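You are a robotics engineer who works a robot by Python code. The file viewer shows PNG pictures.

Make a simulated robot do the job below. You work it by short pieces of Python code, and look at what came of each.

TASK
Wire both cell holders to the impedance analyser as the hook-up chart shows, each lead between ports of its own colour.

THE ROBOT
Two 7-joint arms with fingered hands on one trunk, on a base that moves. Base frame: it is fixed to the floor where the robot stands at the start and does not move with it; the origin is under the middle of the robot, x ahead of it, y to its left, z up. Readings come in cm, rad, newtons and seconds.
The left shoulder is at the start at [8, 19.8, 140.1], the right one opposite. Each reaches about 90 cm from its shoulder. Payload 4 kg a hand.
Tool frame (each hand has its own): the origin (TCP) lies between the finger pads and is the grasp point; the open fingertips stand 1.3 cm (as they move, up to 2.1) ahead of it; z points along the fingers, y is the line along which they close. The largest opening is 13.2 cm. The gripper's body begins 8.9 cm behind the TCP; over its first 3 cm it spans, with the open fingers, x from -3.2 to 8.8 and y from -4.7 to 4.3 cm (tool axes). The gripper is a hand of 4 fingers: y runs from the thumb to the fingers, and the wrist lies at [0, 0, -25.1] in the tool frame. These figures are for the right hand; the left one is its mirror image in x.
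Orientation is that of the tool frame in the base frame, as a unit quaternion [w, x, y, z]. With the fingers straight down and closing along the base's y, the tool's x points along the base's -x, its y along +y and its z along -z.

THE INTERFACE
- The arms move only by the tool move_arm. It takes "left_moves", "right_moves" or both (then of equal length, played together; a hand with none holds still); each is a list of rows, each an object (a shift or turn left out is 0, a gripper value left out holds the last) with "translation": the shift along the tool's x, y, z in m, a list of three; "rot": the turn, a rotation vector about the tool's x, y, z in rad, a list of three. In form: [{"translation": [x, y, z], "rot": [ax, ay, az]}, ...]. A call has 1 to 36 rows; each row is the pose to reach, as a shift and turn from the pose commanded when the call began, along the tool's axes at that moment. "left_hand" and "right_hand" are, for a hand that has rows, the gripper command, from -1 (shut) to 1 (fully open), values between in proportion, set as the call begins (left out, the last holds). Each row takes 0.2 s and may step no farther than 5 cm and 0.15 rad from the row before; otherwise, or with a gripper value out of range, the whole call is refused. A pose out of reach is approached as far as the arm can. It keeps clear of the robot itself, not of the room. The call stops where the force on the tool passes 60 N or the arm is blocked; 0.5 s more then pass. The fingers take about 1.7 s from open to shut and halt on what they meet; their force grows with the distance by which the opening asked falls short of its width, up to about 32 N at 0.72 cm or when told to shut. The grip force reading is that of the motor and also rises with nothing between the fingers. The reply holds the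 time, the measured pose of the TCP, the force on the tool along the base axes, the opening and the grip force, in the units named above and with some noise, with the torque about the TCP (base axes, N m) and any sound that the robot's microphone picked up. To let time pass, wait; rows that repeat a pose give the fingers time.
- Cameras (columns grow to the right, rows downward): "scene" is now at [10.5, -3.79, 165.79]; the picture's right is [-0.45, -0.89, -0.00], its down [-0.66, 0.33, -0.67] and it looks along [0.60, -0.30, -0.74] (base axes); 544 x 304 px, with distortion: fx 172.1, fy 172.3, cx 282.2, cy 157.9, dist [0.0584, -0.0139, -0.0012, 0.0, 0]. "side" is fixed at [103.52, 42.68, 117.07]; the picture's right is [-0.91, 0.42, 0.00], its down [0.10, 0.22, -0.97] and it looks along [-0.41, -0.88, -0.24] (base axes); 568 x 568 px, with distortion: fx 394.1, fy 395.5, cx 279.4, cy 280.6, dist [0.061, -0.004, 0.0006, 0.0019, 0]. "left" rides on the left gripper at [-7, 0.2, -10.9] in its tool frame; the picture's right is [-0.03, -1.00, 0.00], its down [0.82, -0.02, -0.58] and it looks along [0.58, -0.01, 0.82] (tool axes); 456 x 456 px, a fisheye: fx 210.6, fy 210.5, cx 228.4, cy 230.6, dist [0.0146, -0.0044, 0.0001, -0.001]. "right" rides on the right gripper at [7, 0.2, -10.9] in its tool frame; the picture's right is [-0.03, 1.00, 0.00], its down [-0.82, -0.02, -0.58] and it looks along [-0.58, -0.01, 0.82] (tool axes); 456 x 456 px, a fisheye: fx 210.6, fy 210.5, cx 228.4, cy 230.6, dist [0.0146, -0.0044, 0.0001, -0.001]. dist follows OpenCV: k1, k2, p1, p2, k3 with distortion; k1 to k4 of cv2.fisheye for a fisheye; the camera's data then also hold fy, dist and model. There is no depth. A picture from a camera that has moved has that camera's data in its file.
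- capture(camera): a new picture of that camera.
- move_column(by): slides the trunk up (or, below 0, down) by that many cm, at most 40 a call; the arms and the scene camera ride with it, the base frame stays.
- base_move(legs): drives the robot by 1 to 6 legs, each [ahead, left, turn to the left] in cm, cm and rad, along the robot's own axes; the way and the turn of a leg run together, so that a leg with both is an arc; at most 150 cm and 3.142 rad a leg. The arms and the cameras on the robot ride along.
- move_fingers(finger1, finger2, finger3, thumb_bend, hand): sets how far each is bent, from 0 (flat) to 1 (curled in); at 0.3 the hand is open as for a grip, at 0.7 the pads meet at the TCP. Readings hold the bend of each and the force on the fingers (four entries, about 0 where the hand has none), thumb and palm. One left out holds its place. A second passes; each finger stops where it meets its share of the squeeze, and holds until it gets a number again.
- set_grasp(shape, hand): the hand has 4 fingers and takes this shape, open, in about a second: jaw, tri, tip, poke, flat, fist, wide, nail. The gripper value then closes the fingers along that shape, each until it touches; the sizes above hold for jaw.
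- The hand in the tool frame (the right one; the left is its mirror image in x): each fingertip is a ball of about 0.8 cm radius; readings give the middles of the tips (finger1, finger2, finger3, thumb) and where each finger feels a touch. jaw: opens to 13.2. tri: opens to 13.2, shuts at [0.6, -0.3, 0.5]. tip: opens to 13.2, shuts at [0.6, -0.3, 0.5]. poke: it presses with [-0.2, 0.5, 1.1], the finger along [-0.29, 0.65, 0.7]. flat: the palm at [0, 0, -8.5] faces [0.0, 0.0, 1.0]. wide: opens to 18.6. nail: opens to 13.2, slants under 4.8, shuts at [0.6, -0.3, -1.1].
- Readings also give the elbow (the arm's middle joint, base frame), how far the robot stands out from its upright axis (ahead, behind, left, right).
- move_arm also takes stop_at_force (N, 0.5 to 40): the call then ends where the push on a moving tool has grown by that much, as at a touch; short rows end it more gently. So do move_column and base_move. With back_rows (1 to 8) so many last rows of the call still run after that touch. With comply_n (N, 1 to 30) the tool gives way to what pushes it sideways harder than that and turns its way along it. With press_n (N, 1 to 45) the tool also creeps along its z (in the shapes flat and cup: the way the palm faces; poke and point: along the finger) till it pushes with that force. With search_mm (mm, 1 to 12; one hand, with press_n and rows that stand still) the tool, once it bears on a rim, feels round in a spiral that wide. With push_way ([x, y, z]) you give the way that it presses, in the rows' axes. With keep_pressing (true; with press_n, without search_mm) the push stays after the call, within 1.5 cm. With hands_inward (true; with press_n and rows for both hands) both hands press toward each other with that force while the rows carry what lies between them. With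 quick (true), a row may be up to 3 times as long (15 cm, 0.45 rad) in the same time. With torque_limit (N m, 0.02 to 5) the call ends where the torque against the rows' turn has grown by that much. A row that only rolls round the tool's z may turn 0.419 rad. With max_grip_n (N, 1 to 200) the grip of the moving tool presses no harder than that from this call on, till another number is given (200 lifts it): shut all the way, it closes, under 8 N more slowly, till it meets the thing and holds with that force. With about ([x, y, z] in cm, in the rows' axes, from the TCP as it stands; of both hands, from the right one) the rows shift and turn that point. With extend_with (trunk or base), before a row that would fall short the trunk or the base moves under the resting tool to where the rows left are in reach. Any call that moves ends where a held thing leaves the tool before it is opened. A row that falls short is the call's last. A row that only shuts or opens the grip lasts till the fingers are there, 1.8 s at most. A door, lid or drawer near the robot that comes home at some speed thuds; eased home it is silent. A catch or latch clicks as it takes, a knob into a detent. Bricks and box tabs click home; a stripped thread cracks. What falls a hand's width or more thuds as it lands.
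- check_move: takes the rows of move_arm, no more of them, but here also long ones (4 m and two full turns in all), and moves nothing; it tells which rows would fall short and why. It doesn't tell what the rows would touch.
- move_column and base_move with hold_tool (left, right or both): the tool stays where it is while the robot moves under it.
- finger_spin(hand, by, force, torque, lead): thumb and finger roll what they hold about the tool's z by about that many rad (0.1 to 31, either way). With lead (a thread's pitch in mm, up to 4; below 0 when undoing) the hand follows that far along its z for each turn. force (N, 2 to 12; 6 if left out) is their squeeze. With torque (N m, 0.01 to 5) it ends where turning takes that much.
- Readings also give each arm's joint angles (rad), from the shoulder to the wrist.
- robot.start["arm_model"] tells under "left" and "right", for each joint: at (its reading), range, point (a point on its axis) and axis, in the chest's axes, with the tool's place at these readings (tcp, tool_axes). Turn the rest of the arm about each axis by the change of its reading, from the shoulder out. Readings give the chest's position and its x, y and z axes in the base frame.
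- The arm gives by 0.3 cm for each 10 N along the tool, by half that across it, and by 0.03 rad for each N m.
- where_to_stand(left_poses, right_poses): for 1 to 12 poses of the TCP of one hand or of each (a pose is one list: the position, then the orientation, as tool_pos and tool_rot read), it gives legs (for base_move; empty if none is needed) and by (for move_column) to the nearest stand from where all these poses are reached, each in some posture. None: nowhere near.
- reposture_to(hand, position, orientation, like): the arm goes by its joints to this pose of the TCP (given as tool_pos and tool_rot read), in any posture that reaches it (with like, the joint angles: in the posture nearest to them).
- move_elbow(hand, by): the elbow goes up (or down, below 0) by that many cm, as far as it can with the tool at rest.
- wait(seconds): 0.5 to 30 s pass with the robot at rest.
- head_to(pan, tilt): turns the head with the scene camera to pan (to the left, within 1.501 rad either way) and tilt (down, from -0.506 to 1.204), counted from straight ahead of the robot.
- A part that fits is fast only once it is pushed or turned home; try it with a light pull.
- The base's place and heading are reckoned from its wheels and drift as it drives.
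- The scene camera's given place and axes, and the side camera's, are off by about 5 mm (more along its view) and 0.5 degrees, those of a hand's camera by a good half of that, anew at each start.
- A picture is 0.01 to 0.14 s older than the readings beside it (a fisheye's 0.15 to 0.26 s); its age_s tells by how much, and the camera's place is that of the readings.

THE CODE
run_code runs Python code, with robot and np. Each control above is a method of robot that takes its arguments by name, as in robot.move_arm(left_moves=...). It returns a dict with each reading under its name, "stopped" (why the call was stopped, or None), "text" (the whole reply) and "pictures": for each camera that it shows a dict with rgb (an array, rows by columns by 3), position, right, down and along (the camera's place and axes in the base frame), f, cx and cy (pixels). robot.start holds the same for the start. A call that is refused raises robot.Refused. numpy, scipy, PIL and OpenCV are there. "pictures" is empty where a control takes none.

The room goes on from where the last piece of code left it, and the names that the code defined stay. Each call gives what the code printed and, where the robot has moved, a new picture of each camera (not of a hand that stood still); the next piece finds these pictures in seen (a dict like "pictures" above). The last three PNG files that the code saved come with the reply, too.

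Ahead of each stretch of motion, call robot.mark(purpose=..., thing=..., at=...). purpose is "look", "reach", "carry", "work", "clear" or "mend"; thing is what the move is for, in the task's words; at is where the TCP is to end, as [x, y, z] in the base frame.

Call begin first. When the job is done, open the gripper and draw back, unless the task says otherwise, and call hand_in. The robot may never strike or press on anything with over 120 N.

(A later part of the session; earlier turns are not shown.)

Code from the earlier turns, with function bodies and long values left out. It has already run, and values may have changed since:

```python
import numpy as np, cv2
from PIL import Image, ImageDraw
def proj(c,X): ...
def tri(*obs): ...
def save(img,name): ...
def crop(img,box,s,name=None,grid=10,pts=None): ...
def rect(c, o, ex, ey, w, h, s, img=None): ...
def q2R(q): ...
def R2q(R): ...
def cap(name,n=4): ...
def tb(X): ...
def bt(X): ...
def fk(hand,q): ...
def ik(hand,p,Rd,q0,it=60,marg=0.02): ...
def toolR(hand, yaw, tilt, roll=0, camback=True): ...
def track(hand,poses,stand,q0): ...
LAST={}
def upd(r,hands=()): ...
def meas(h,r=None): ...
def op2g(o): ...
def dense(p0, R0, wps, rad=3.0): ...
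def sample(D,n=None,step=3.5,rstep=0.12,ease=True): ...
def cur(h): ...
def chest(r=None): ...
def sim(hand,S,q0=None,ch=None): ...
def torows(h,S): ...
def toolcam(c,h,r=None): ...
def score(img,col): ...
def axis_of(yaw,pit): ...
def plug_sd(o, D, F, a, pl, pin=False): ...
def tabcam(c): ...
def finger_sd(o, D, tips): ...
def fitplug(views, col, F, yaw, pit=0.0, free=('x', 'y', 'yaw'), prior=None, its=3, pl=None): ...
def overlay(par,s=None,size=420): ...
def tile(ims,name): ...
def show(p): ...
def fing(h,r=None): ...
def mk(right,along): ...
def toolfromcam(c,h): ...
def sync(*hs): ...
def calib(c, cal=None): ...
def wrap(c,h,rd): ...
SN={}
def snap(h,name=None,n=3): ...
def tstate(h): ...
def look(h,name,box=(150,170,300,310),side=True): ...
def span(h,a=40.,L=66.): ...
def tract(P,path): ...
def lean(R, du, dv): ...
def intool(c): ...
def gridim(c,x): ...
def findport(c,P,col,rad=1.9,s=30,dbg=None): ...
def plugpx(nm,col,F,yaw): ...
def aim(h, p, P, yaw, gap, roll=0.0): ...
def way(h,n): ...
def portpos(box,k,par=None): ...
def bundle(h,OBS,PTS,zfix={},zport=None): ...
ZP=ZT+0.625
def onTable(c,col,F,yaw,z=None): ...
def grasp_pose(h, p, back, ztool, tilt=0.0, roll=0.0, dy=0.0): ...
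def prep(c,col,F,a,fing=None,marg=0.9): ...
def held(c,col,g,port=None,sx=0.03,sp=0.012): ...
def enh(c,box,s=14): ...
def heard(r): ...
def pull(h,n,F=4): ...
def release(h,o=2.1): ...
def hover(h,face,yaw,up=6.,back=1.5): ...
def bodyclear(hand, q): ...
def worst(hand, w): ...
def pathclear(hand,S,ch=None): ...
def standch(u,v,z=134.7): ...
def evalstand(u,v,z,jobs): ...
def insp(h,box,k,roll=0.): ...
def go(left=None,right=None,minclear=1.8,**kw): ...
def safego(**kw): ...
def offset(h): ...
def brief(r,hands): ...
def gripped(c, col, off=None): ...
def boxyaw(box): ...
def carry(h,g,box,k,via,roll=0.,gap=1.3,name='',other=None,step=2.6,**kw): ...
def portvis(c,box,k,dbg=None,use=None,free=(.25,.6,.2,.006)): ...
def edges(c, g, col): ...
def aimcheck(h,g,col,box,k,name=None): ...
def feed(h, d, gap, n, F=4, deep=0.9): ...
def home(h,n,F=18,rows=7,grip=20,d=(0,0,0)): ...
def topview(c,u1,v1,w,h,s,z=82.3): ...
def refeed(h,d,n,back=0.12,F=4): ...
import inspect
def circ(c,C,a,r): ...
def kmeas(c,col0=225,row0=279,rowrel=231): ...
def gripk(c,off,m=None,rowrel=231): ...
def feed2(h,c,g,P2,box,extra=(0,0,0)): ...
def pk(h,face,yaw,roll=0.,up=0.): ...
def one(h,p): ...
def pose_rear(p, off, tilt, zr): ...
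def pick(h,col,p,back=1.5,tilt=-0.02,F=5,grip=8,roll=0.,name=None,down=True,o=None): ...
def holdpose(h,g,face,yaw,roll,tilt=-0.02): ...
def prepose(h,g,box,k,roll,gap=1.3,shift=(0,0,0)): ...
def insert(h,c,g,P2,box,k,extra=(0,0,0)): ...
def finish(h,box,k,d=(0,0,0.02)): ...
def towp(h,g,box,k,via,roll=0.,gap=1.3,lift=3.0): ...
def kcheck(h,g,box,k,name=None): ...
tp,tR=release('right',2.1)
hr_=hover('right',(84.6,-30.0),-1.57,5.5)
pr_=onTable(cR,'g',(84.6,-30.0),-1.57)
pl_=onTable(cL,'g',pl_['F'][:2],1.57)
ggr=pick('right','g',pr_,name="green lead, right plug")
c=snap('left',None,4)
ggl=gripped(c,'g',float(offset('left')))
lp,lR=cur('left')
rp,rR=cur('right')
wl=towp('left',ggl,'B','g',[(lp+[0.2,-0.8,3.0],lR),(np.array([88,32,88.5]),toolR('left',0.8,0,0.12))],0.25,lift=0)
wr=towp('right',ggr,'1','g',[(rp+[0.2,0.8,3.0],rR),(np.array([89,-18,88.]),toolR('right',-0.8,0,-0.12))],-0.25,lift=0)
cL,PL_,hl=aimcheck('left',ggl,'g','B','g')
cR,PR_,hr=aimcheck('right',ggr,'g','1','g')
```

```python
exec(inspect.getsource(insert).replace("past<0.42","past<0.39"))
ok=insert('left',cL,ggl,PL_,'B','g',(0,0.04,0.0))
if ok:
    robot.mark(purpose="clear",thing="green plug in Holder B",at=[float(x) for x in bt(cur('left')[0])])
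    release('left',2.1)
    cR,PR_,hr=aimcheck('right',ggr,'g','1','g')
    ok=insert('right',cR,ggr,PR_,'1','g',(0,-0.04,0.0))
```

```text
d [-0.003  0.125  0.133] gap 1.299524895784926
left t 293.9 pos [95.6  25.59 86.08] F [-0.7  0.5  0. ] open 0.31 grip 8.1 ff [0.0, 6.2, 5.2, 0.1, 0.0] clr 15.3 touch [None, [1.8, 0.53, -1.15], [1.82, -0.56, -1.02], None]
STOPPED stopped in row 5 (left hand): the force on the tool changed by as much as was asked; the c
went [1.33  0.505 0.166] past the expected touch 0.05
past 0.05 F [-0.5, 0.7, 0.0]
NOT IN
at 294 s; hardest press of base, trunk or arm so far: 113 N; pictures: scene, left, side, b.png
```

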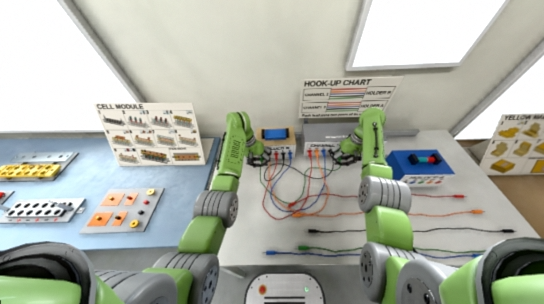

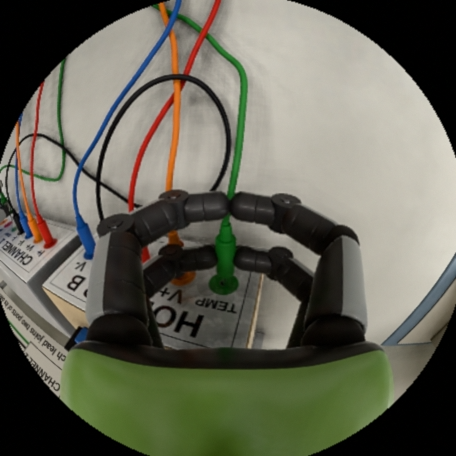

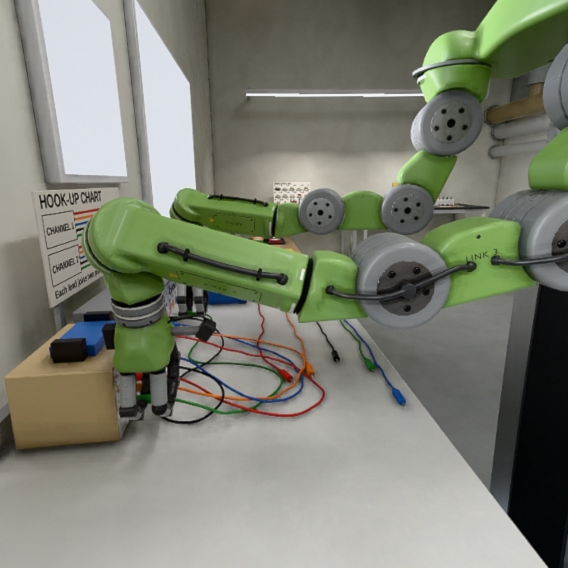

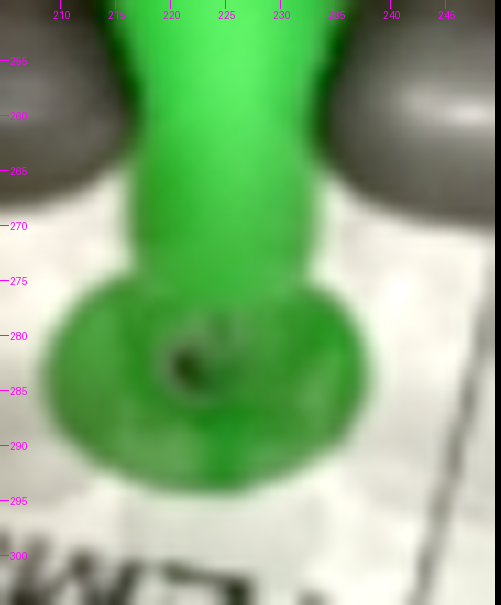

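```python
n=axis_of(boxyaw('B'),0)
robot.mark(purpose="work",thing="green plug into Holder B",at=[float(x) for x in bt(cur('left')[0]+n*1.3)])
c,w=refeed('left',(0,-0.22,-0.04),n)
if w>0.35: ok=finish('left','B','g')
```

```text
left t 295.9 pos [96.06 25.29 86.17] F [ 1.7  0.2 -0.8] open 0.3 grip 8.5 ff [0.0, 5.7, 6.6, 0.1, 0.1] clr 15.8 touch [None, [1.86, 0.66, -1.1], [1.89, -0.77, -1.01], None]
STOPPED stopped in row 6 (left hand): the force on the tool changed by as much as was asked; the c
went [ 0.582 -0.283 -0.002] 0.57
left t 297.8 pos [97.08 25.21 85.96] F [-15.9   1.7   1.1] open 0.19 grip 19.8 ff [0.0, 17.5, 17.1, 0.0, 0.0] clr 17.0 touch [None, [1.72, 0.58, -1.07], [1.81, -0.73, -1.06], None]
  > heard: snap
pressed in 1.05 [ 1.047  0.137 -0.024] ['heard: snap']
left t 299.0 pos [96.91 25.27 86.09] F [ 7.2  0.7 -1.7] open 0.19 grip 19.5 ff [0.0, 16.0, 15.9, 0.0, 0.0] clr 16.5 touch [None, [1.82, 0.62, -1.13], [1.89, -0.7, -1.12], None]
pull moved -0.23 []
OK
at 299 s; hardest press of base, trunk or arm so far: 113 N; pictures: scene, left, side, b.png, c.png
```

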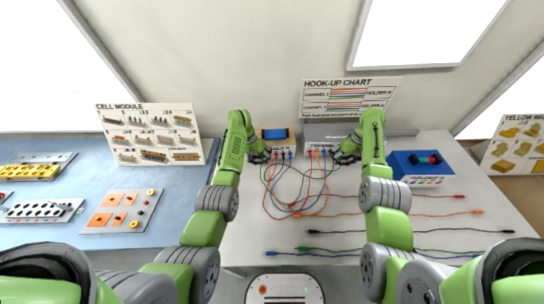

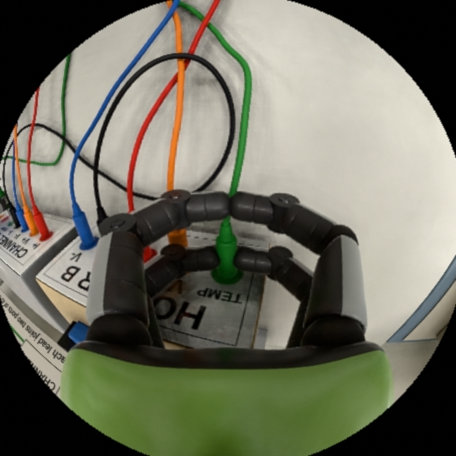

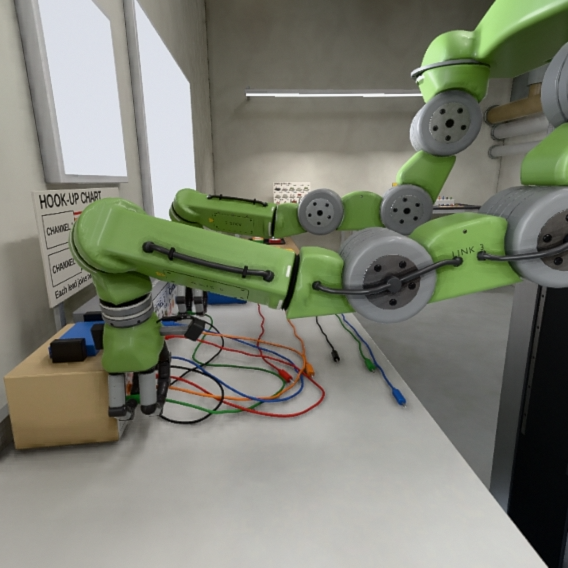

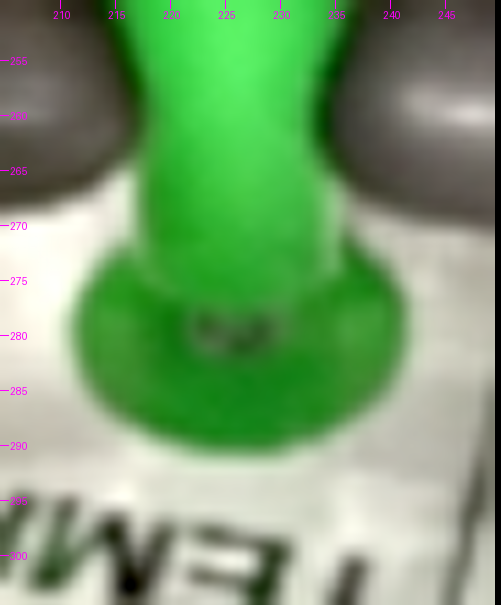

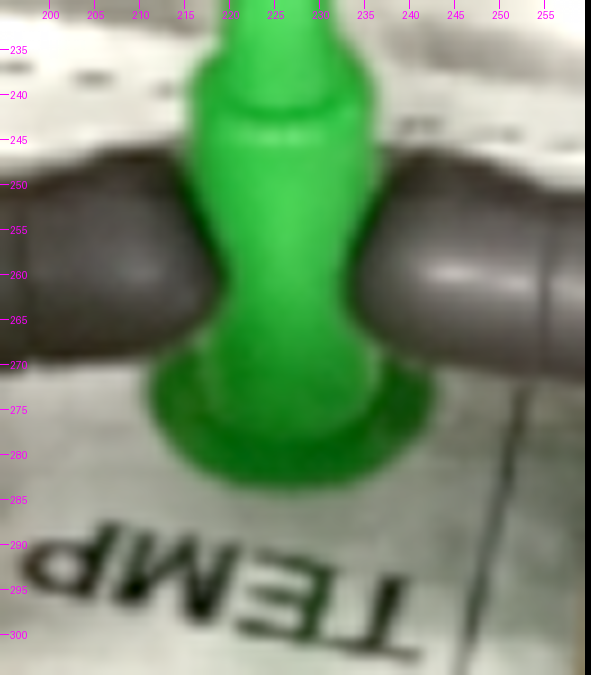

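```python
robot.mark(purpose="clear",thing="green plug in Holder B",at=[float(x) for x in bt(cur('left')[0])])
release('left',2.1)
cR,PR_,hr=aimcheck('right',ggr,'g','1','g')
ok=insert('right',cR,ggr,PR_,'1','g',(0,-0.04,0.0))
```

```text
ports seen [('g', 1.0, 1.088)] shift [ 0.05  -0.091  0.041  0.   ] chi2 0.1
held face [-3.598 -0.009 -0.946] axis [-1.     0.016  0.008] rms 0.139 tip [100.7   -11.321  86.799]
port [102.222 -11.444  86.773] tip-port (as gripped) [-1.544  0.073  0.139] (refit) [-1.522  0.123  0.026] px: gripped [229.33  288.566] refit [229.617 287.486] hole [228.561 300.063]
d [ 0.    -0.117  0.011] gap 1.3933974878191067
right t 303.9 pos [ 97.83 -11.02  86.06] F [ 1.8  0.3 -0.4] open 0.27 grip 7.8 ff [0.1, 5.9, 6.4, 0.0, 0.0] clr 19.7 touch [None, [-1.9, 0.53, -1.17], [-1.89, -0.68, -1.13], None]
STOPPED stopped in row 6 (right hand): the force on the tool changed by as much as was asked; the 
went [ 1.958 -0.088 -0.119] past the expected touch 0.56
past 0.55 F [1.8, -0.4, -0.4]
right t 305.8 pos [ 98.65 -11.16  85.98] F [-17.6   1.1   1.7] open 0.26 grip 19.9 ff [0.0, 19.4, 15.3, 0.1, 0.0] clr 21.1 touch [None, [-1.88, 0.59, -1.19], [-1.76, -0.63, -1.11], None]
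  > heard: snap
pressed in 0.95 [ 0.947  0.098 -0.052] ['heard: snap']
right t 307.1 pos [ 98.42 -11.07  85.88] F [ 7.4  1.4 -1.8] open 0.26 grip 20.4 ff [0.0, 16.8, 15.6, 0.0, 0.0] clr 20.4 touch [None, [-1.96, 0.59, -1.23], [-1.78, -0.66, -1.13], None]
pull moved -0.21 []
OK
at 307 s; hardest press of base, trunk or arm so far: 113 N; pictures: scene, right, left, side, a.png, b.png, c.png
```

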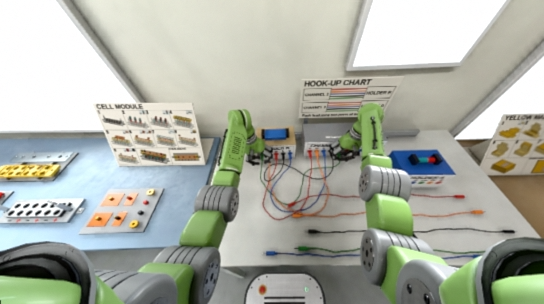

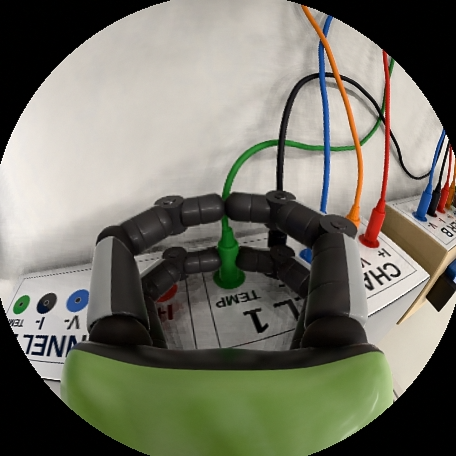

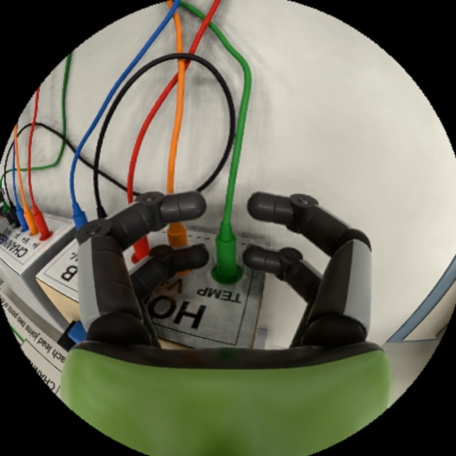

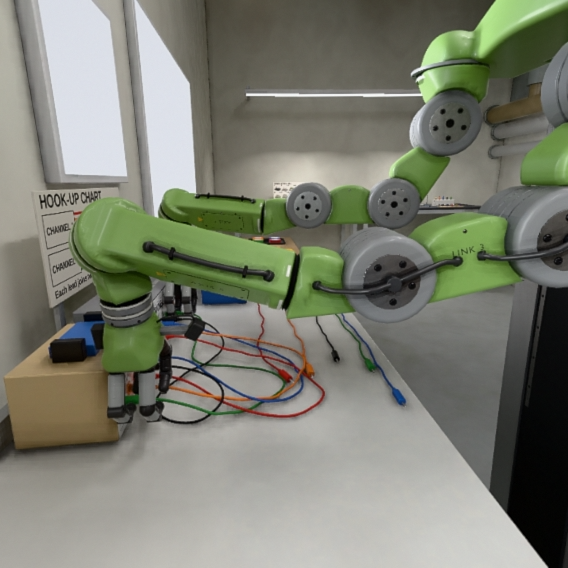

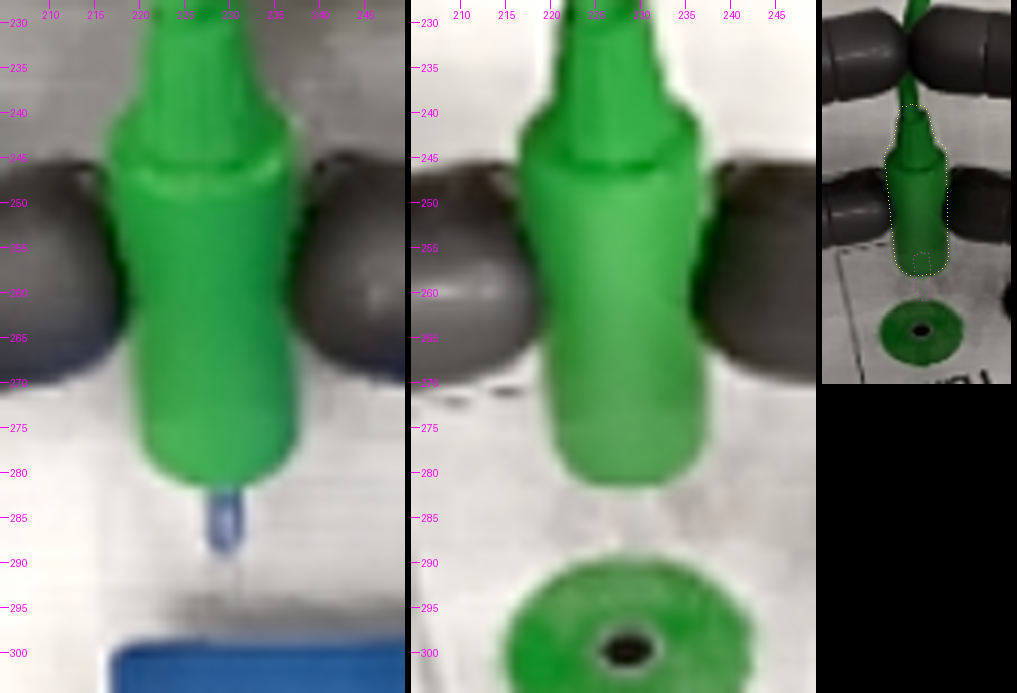

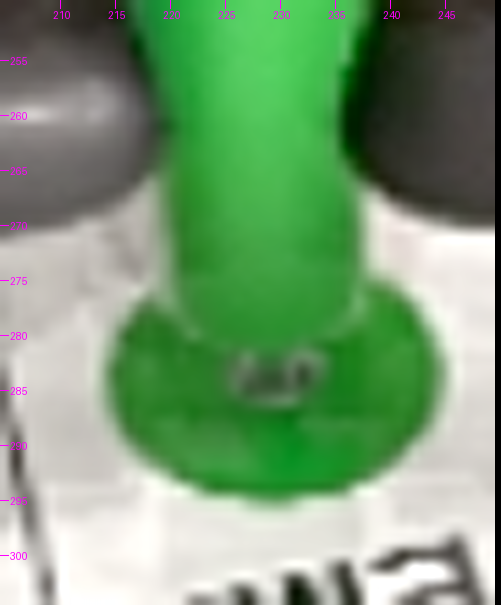

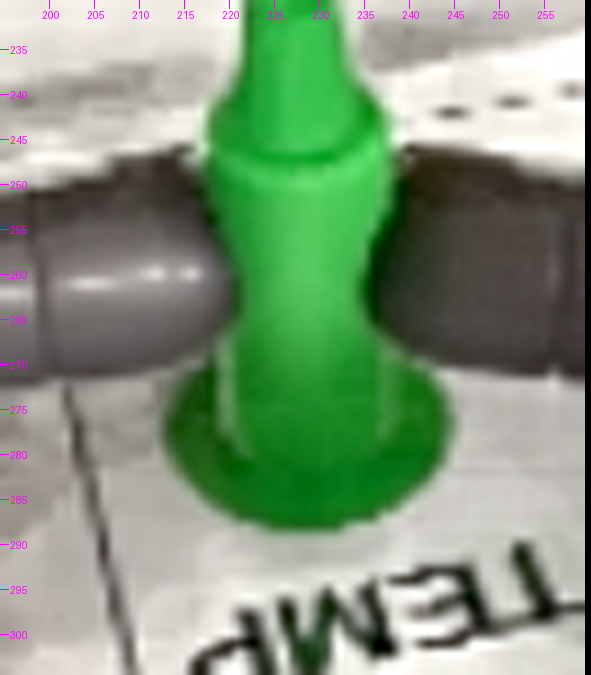

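```python
cs=snap('scene','sc_c',6); cd=snap('side','sd_c',6)
tile([topview(cs,108,35,110,55,10)],'a.png')
tile([enh(cd,(200,300,420,430),5)],'b.png')
tile([topview(cd,92,28,45,38,22,82.5)],'c.png')
jobs={'grn2L':one('right',pk('right',(60.3,10),1.57)),'blk2L':one('right',pk('right',(66,5.7),1.57)),'blu2L':one('right',pk('right',(58.7,21.5),1.57)),
 'org1L':one('right',pk('right',(72.3,11.5),1.57)),'red2L':one('right',pk('right',(77,14),1.7)),
 'Lgrn':one('left',pk('left',(60.3,10),1.57)),'Lblu':one('left',pk('left',(58.7,21.5),1.57)),'Lorg':one('left',pk('left',(72.3,11.5),1.57)),
 '2g':one('right',insp('right','2','g',0.6)),'2k':one('right',insp('right','2','k',0.25)),'2b':one('right',insp('right','2','b',0.25)),'2r':one('right',insp('right','2','r',0.16))}
for u,v,z in ((35.6,15.35,126),(35.6,15.35,134),(35.6,15.35,140),(35.6,8,134),(32,8,126),(32,2,126)):
    print(u,v,z,dict(zip(jobs,evalstand(u,v,z,list(jobs.values())))))
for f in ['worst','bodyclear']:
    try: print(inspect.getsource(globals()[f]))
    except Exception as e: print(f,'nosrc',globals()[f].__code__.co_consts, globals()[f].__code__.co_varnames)
print(portpos('2','g'),portpos('2','r'),LAST.get('stands out'),[ (k,v) for k,v in LAST.items() if not k.startswith(('left','right')) and k not in('text','pictures')])
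```

```text
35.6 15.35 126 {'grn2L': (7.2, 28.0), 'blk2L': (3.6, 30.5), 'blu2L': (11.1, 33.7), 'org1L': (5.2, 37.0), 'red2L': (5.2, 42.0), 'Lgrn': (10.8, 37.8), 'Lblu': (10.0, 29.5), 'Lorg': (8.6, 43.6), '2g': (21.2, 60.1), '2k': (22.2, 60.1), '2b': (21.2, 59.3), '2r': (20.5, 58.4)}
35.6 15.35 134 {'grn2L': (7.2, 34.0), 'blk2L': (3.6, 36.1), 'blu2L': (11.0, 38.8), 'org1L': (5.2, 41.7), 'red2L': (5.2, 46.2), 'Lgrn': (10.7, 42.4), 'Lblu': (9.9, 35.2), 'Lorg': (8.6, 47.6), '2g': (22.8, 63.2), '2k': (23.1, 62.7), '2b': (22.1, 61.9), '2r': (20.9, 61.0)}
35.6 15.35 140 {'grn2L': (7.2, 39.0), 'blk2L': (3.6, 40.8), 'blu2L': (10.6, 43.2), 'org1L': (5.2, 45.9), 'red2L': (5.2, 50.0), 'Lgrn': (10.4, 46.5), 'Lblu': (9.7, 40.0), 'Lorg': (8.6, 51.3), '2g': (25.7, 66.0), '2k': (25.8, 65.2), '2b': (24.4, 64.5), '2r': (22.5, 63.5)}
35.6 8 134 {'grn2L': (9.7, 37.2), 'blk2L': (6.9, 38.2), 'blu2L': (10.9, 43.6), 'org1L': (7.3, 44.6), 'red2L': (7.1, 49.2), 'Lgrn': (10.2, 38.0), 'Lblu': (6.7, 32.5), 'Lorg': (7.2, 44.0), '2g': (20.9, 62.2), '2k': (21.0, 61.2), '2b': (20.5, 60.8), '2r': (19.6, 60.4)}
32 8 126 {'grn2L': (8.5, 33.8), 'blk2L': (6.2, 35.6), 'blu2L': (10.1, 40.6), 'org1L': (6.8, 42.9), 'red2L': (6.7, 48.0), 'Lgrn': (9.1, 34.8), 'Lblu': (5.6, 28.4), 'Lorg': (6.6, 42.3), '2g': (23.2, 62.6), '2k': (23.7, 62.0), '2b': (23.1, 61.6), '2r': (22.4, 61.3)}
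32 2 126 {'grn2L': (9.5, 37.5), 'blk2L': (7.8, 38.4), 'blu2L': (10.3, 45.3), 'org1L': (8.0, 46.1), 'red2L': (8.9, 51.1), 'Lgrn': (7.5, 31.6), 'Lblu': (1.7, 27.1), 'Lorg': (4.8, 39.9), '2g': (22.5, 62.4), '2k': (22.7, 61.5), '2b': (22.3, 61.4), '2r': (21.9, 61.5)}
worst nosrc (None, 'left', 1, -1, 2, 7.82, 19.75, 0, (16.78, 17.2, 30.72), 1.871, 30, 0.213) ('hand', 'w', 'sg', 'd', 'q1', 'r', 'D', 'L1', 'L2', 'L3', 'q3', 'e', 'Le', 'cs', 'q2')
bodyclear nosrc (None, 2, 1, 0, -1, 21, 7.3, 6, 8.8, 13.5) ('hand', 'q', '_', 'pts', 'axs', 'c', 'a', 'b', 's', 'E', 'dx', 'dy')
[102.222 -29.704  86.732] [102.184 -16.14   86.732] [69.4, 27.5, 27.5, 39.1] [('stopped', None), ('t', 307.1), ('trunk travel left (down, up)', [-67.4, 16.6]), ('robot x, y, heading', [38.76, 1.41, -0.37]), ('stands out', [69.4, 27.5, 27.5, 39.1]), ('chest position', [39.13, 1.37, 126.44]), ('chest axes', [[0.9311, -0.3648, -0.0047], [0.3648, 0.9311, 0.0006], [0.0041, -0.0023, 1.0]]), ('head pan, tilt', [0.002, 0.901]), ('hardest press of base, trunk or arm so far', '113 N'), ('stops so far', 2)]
at 307 s; hardest press of base, trunk or arm so far: 113 N; pictures: a.png, b.png, c.png
```

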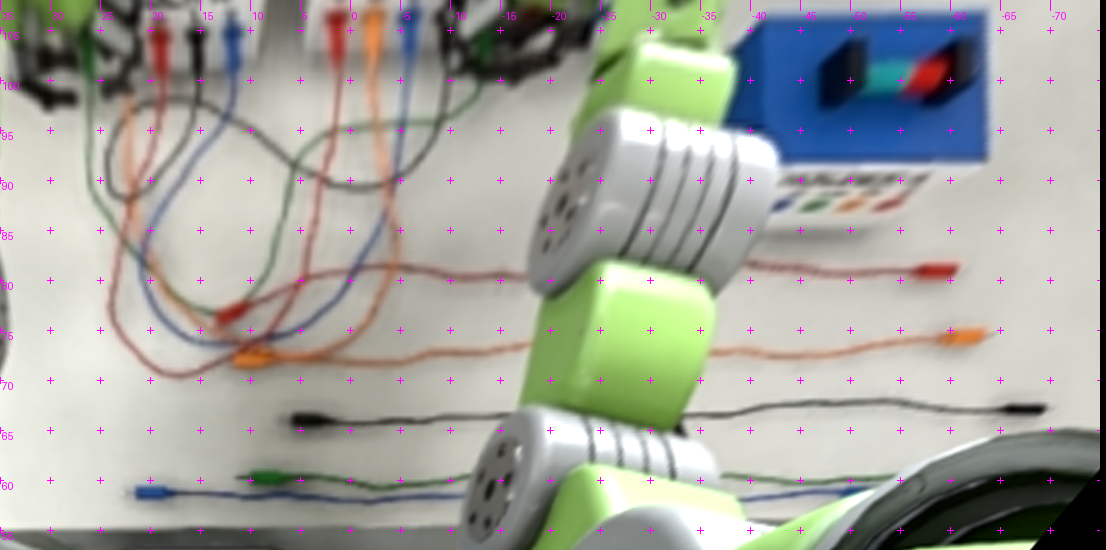

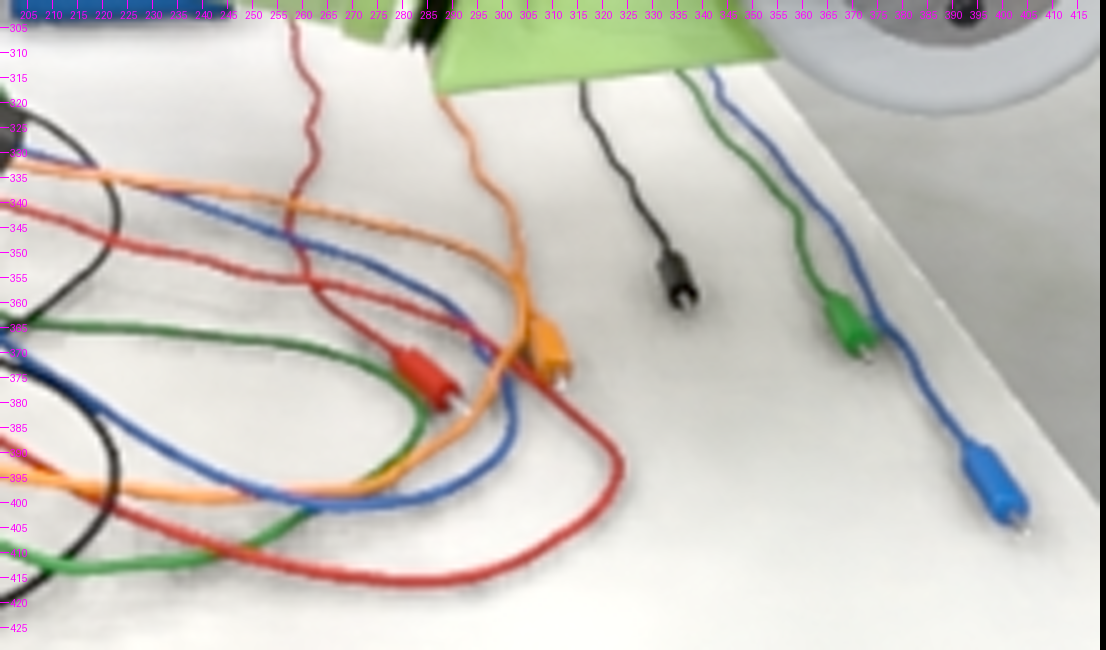

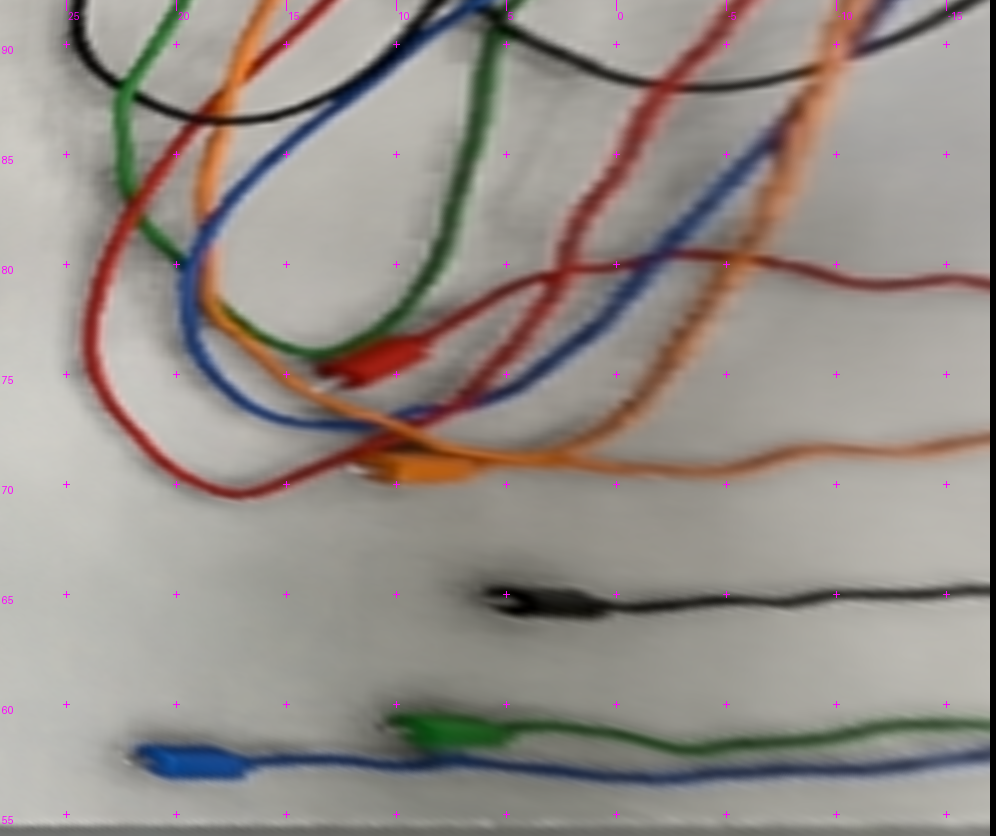

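```python
pg=onTable(dict(cs,fing=None),'g',(60.3,10),1.57) if False else None
sync('right'); tp,tR=cur('right')
hv=hover('right',(60.0,10.2),1.57,5.5)
wr=[(tp+np.array([-0.5,-0.6,3.2]),tR),(np.array([90,-6,92.]),toolR('right',0.3,0,-0.1)),(np.array([78,4,92.]),toolR('right',1.0,0,0)),(np.array([66,7,90.]),toolR('right',1.5,0,0)),hv]
c_=go(right=wr+[pk('right',(60.0,10.2),1.57)],check=True,step=3.2)
print(c_['text'])
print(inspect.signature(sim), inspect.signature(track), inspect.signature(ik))
print({k:[np.round(j['range'],2) for j in v['joints']] if 'joints' in v else list(v) for k,v in robot.start['arm_model'].items()} if isinstance(robot.start['arm_model']['right'],dict) else robot.start['arm_model']['right'])
```

```text
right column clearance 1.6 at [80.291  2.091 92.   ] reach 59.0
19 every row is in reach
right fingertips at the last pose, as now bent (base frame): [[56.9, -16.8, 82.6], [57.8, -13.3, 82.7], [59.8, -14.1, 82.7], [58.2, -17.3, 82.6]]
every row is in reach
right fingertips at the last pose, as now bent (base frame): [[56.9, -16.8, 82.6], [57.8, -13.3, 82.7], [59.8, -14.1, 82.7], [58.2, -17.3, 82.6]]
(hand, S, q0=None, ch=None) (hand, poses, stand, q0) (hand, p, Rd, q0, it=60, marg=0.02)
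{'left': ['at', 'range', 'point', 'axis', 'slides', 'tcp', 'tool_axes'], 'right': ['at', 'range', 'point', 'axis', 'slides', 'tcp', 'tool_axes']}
at 307 s; hardest press of base, trunk or arm so far: 113 N; pictures: scene, side
```

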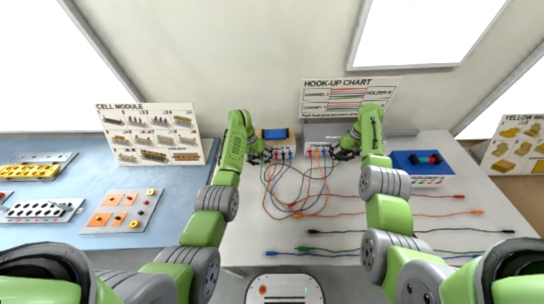

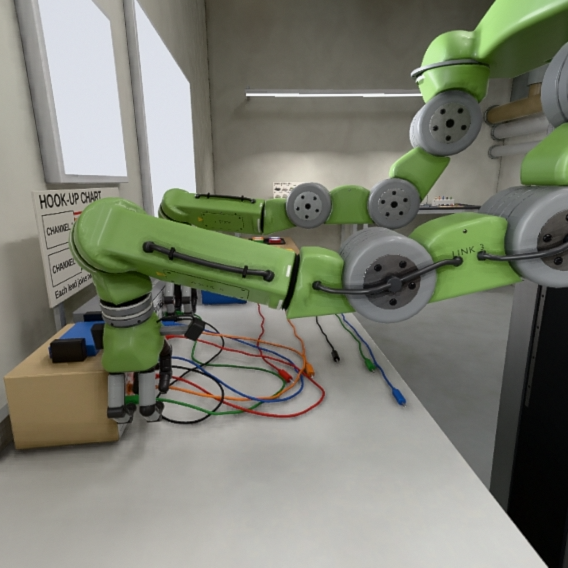

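```python
robot.mark(purpose="clear",thing="green plug in channel 1",at=[float(x) for x in bt(cur('right')[0]+[0,0,3])])
tp,tR=release('right',2.1); sync('left'); lp,lR=cur('left')
hv=hover('right',(60.0,10.2),1.57,5.5)
wr=[(tp+np.array([-0.5,-0.6,3.2]),tR),(np.array([92,-3,92.5]),toolR('right',0.3,0,-0.05)),(np.array([83,7.5,92.5]),toolR('right',0.9,0,0.05)),(np.array([67,8.5,90.5]),toolR('right',1.5,0,0)),hv]
wl=[(lp+np.array([-0.5,0.6,3.2]),lR),(np.array([92,29,94.]),toolR('left',0.1,0,0.1)),(np.array([90,33,97.]),toolR('left',0.3,0,0))]
robot.mark(purpose="reach",thing="second green lead, left plug",at=[float(x) for x in bt(hv[0])])
r=safego(right=wr,left=wl,step=2.8,rad=2.5,hold=3,minclear=2.5)
print('elbow',tb(LAST['right_elbow']),LAST['right_joint angles'])
cR=snap('right','g2_a',4); pr_=onTable(cR,'g',(60.0,10.2),1.57)
tile(overlay(pr_),'a.png'); tile([topview(cR,68,16,20,16,42,82.3)],'b.png')
```

```text
left column clearance 10.4 at [90. 33. 97.] reach 55.8
right column clearance 3.8 at [82.621  7.234 92.42 ] reach 59.0
20 every row is in reach
left fingertips at the last pose, as now bent (base frame): [[94.1, -3.6, 98.1], [97.7, -3.8, 98.1], [98.0, -0.1, 98.1], [94.3, 0.1, 98.0]]
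right fingertips at the last pose, as now bent (base frame): [[55.9, -16.3, 88.4], [57.1, -12.9, 88.3], [60.7, -14.3, 88.3], [59.3, -17.7, 88.4]]
left t 313.4 pos [90.24 33.01 97.03] F [-0.3 -0.3  0.6] open 2.13 grip 0.1 ff [0.0, 0.1, 0.0, 0.1, 0.0] clr 10.7 touch None
right t 313.4 pos [59.8   7.04 87.33] F [-0.3  0.3 -1. ] open 2.14 grip 0.1 ff [0.0, 0.0, 0.0, 0.0, 0.0] clr 7.3 touch None
elbow [ 35.888  -9.898 103.75 ] [-0.618, -1.154, 1.283, 1.852, 1.077, -2.635, -1.436]
plug face [60.064 10.437 82.625] yaw 1.564 rms 0.075
at 313 s; hardest press of base, trunk or arm so far: 113 N; pictures: scene, right, left, side, a.png, b.png
```

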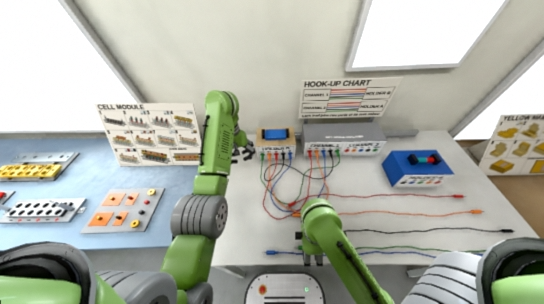

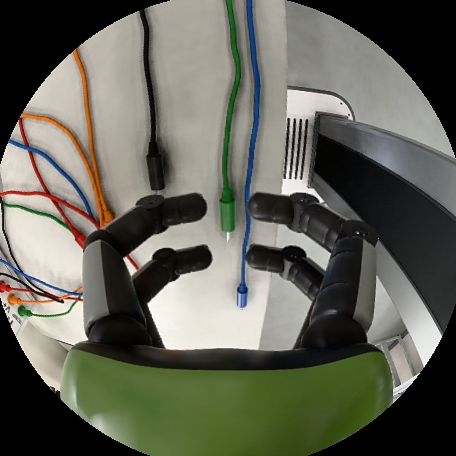

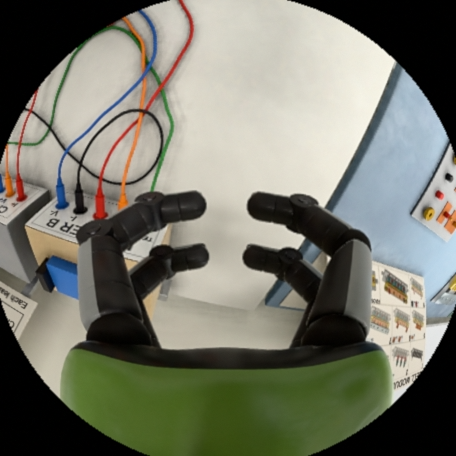

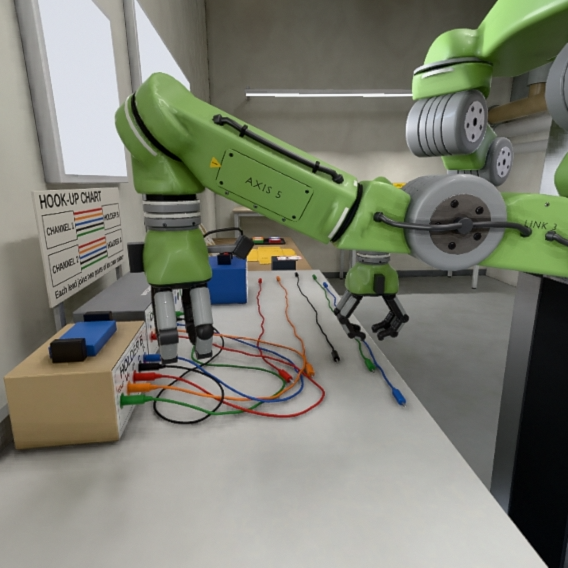

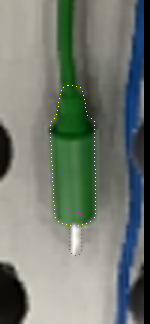

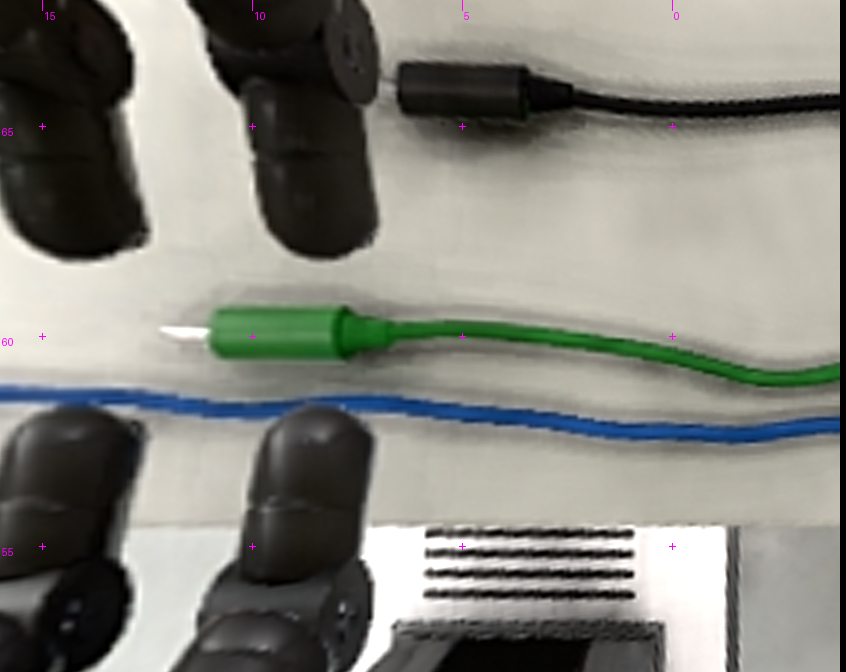

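```python
def pose_tips(h,p,du,zt,back=1.5):
    R=toolR(h,p['yaw'],-0.02); sg=1 if h=='left' else -1
    X=p['F']-p['a']*back; X=np.array([X[0]+du,X[1],zt]); return X-R@[sg*1.8,0,-1.12],R
sync('right')
wp=[pose_tips('right',pr_,0,84.6),pose_tips('right',pr_,0.05,83.28),pose_tips('right',pr_,0.6,83.2),pose_tips('right',pr_,1.35,83.0)]
r=safego(right=wp,ro=1.75,step=0.9,rad=0.25,hold=2)
cR=snap('right','g2_b',4); p2=onTable(cR,'g',pr_['F'][:2]+[1.0,0],1.45)
tile(overlay(p2)+[enh(cR,(150,140,310,300),4)],'a.png'); tile([topview(cR,68,16,20,16,42,82.3)],'b.png')
```

```text
right column clearance 7.0 at [61.392  7.115 81.916] reach 29.1
9 every row is in reach
right fingertips at the last pose, as now bent (base frame): [[57.3, -16.6, 82.9], [58.5, -13.3, 82.8], [62.0, -14.6, 82.8], [60.7, -18.1, 82.9]]
right t 315.7 pos [61.13  7.17 81.76] F [-0.8 -0.1  0. ] open 1.66 grip 0.0 ff [0.0, 0.0, 0.5, 0.1, 0.0] clr 7.1 touch [None, None, [-1.96, -1.58, -0.29], None]
plug face [61.051 10.149 82.625] yaw 1.477 rms 0.108
at 316 s; hardest press of base, trunk or arm so far: 113 N; pictures: scene, right, side, a.png, b.png
```

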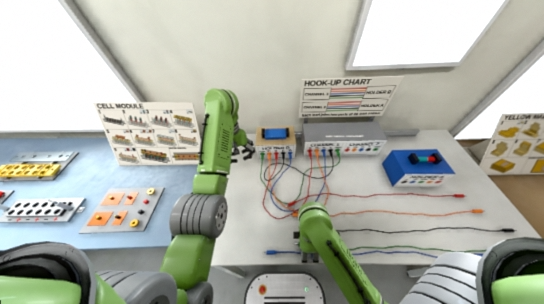

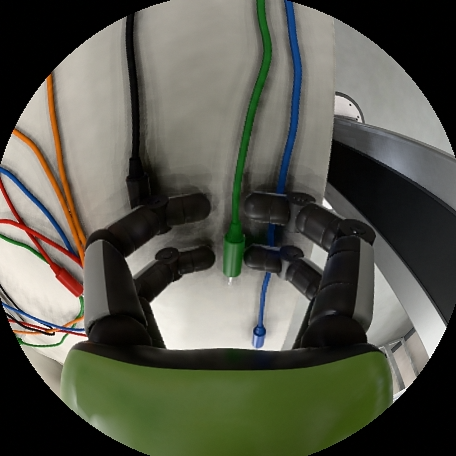

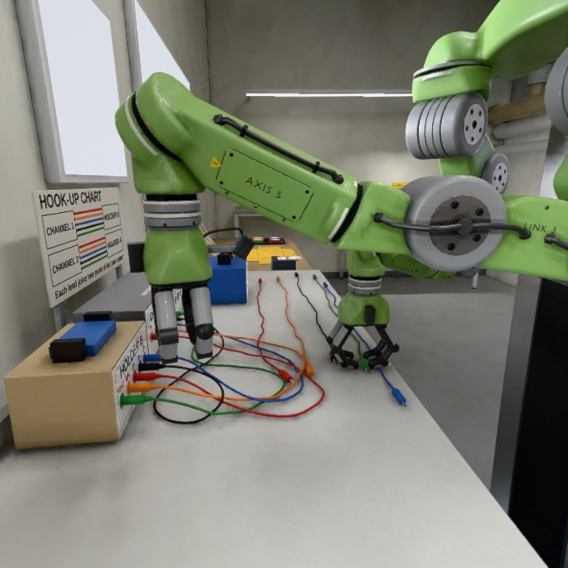

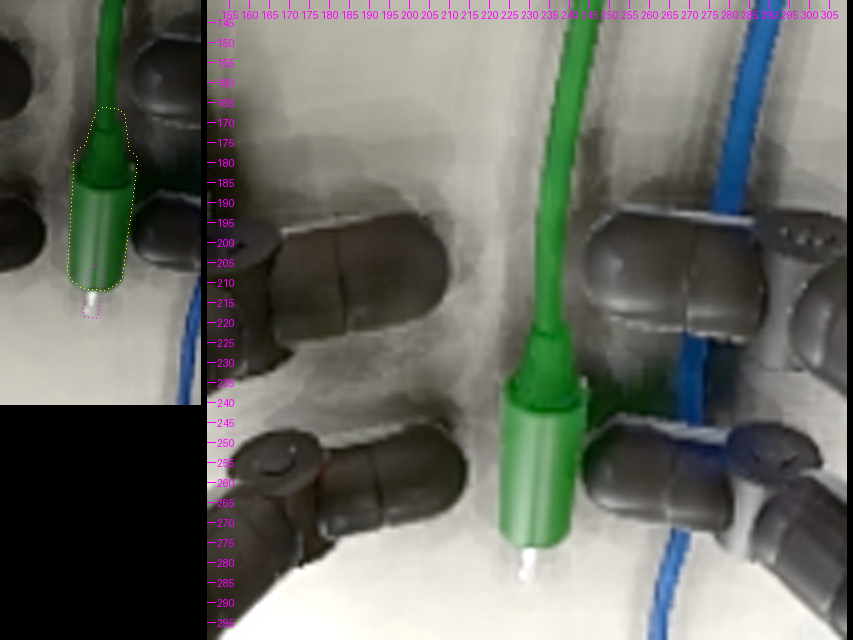

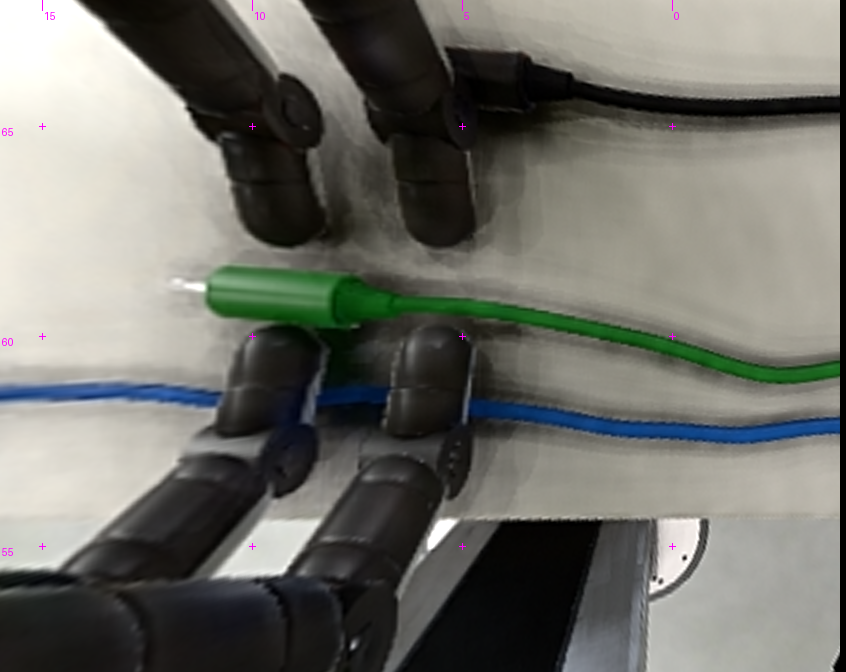

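```python
p3=dict(F=np.array([61.2,10.25,ZP]),yaw=1.53,a=axis_of(1.53,0))
gg2=pick('right','g',p3,name="second green lead, left plug",down=False)
```

```text
right t 317.0 pos [61.    6.99 81.75] F [-1.3  0.3  6.3] open 1.77 grip 0.0 ff [0.0, 1.8, 0.9, 0.1, 0.1] clr 6.9 touch [None, [-2.01, 1.47, -0.27], [-1.91, -1.67, -0.33], None]
right t 318.9 pos [60.92  7.05 81.67] F [-3.1  0.1  4.7] open 0.37 grip 7.5 ff [0.1, 5.1, 5.4, 0.1, 0.4] clr 7.0 touch [None, [-1.81, 0.64, -1.17], [-1.75, -0.56, -1.13], [1.96, -0.74, -0.33]]
offset 0.08 tips [[1.81, 0.72, -1.08], [-1.76, 1.21, -1.15], [-1.76, -1.19, -1.23], [1.95, -0.72, -1.12]] tool [60.881  7.007 81.539]
gripped face [-3.258 -0.007 -1.048] axis [-1.    -0.015 -0.016] rms 0.136
at 319 s; hardest press of base, trunk or arm so far: 113 N; pictures: scene, right, side, a.png
```

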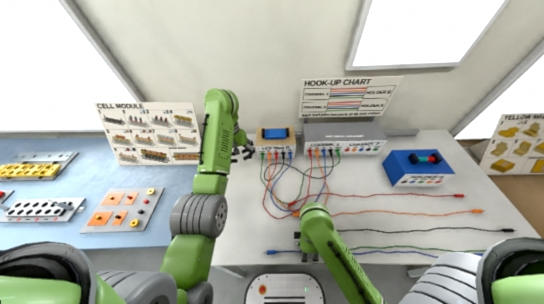

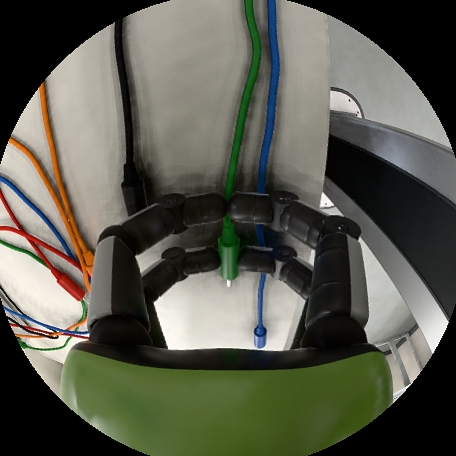

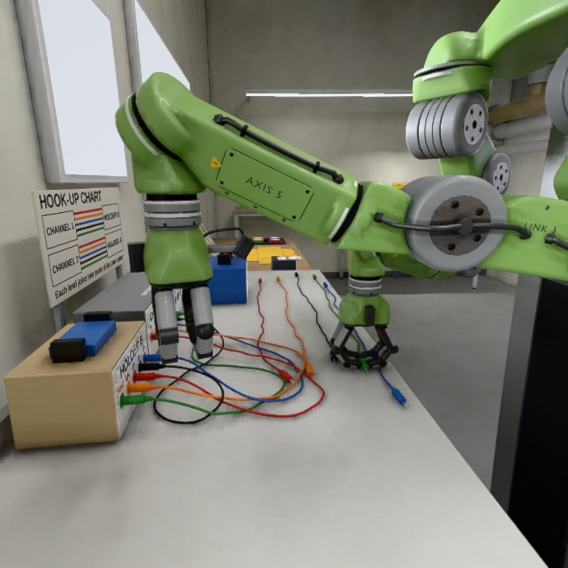

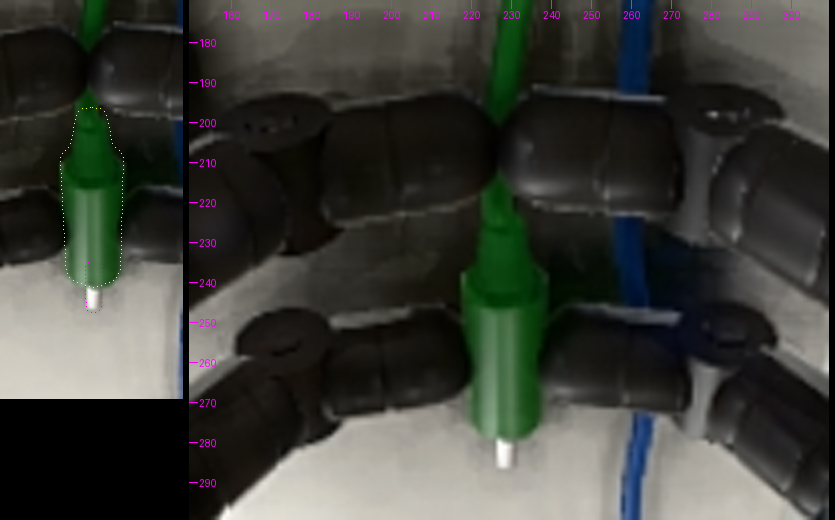

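```python
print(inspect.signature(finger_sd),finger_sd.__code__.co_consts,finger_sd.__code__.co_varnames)
c=SN['kr_a']
# Holder A's left face, seen from two hand pictures
def box_ov(c,lo,hi,name,box=(150,200,420,380),s=4):
    im=np.clip(c['rgb']*1.5,0,255).astype(np.uint8); I=Image.fromarray(im).resize((456*s,456*s),Image.BICUBIC); d=ImageDraw.Draw(I)
    P=[np.array([x,y,z]) for x in(lo[0],hi[0]) for y in(lo[1],hi[1]) for z in(lo[2],hi[2])]
    for i in range(8):
        for j in range(i):
            if (P[i]!=P[j]).sum()==1:
                q=[tuple((proj(c,P[i]+(P[j]-P[i])*t)+0.5)*s) for t in np.linspace(0,1,20)]; d.line(q,fill=(255,0,255))
    return np.array(I.crop([b*s for b in box]))
lo,hi=[83.95,-51.3,82],[96.3,-32.7,92.5]
tile([box_ov(SN['kr_a'],lo,hi,'',(100,230,300,370))],'a.png'); tile([box_ov(SN['gr_a'],lo,hi,'',(200,230,420,400))],'b.png')
tile([box_ov(SN['br_a'],lo,hi,'',(250,230,440,400))],'c.png')
```

```text
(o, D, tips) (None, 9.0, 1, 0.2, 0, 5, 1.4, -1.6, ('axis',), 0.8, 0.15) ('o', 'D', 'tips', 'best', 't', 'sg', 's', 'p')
at 319 s; hardest press of base, trunk or arm so far: 113 N; pictures: a.png, b.png, c.png
```

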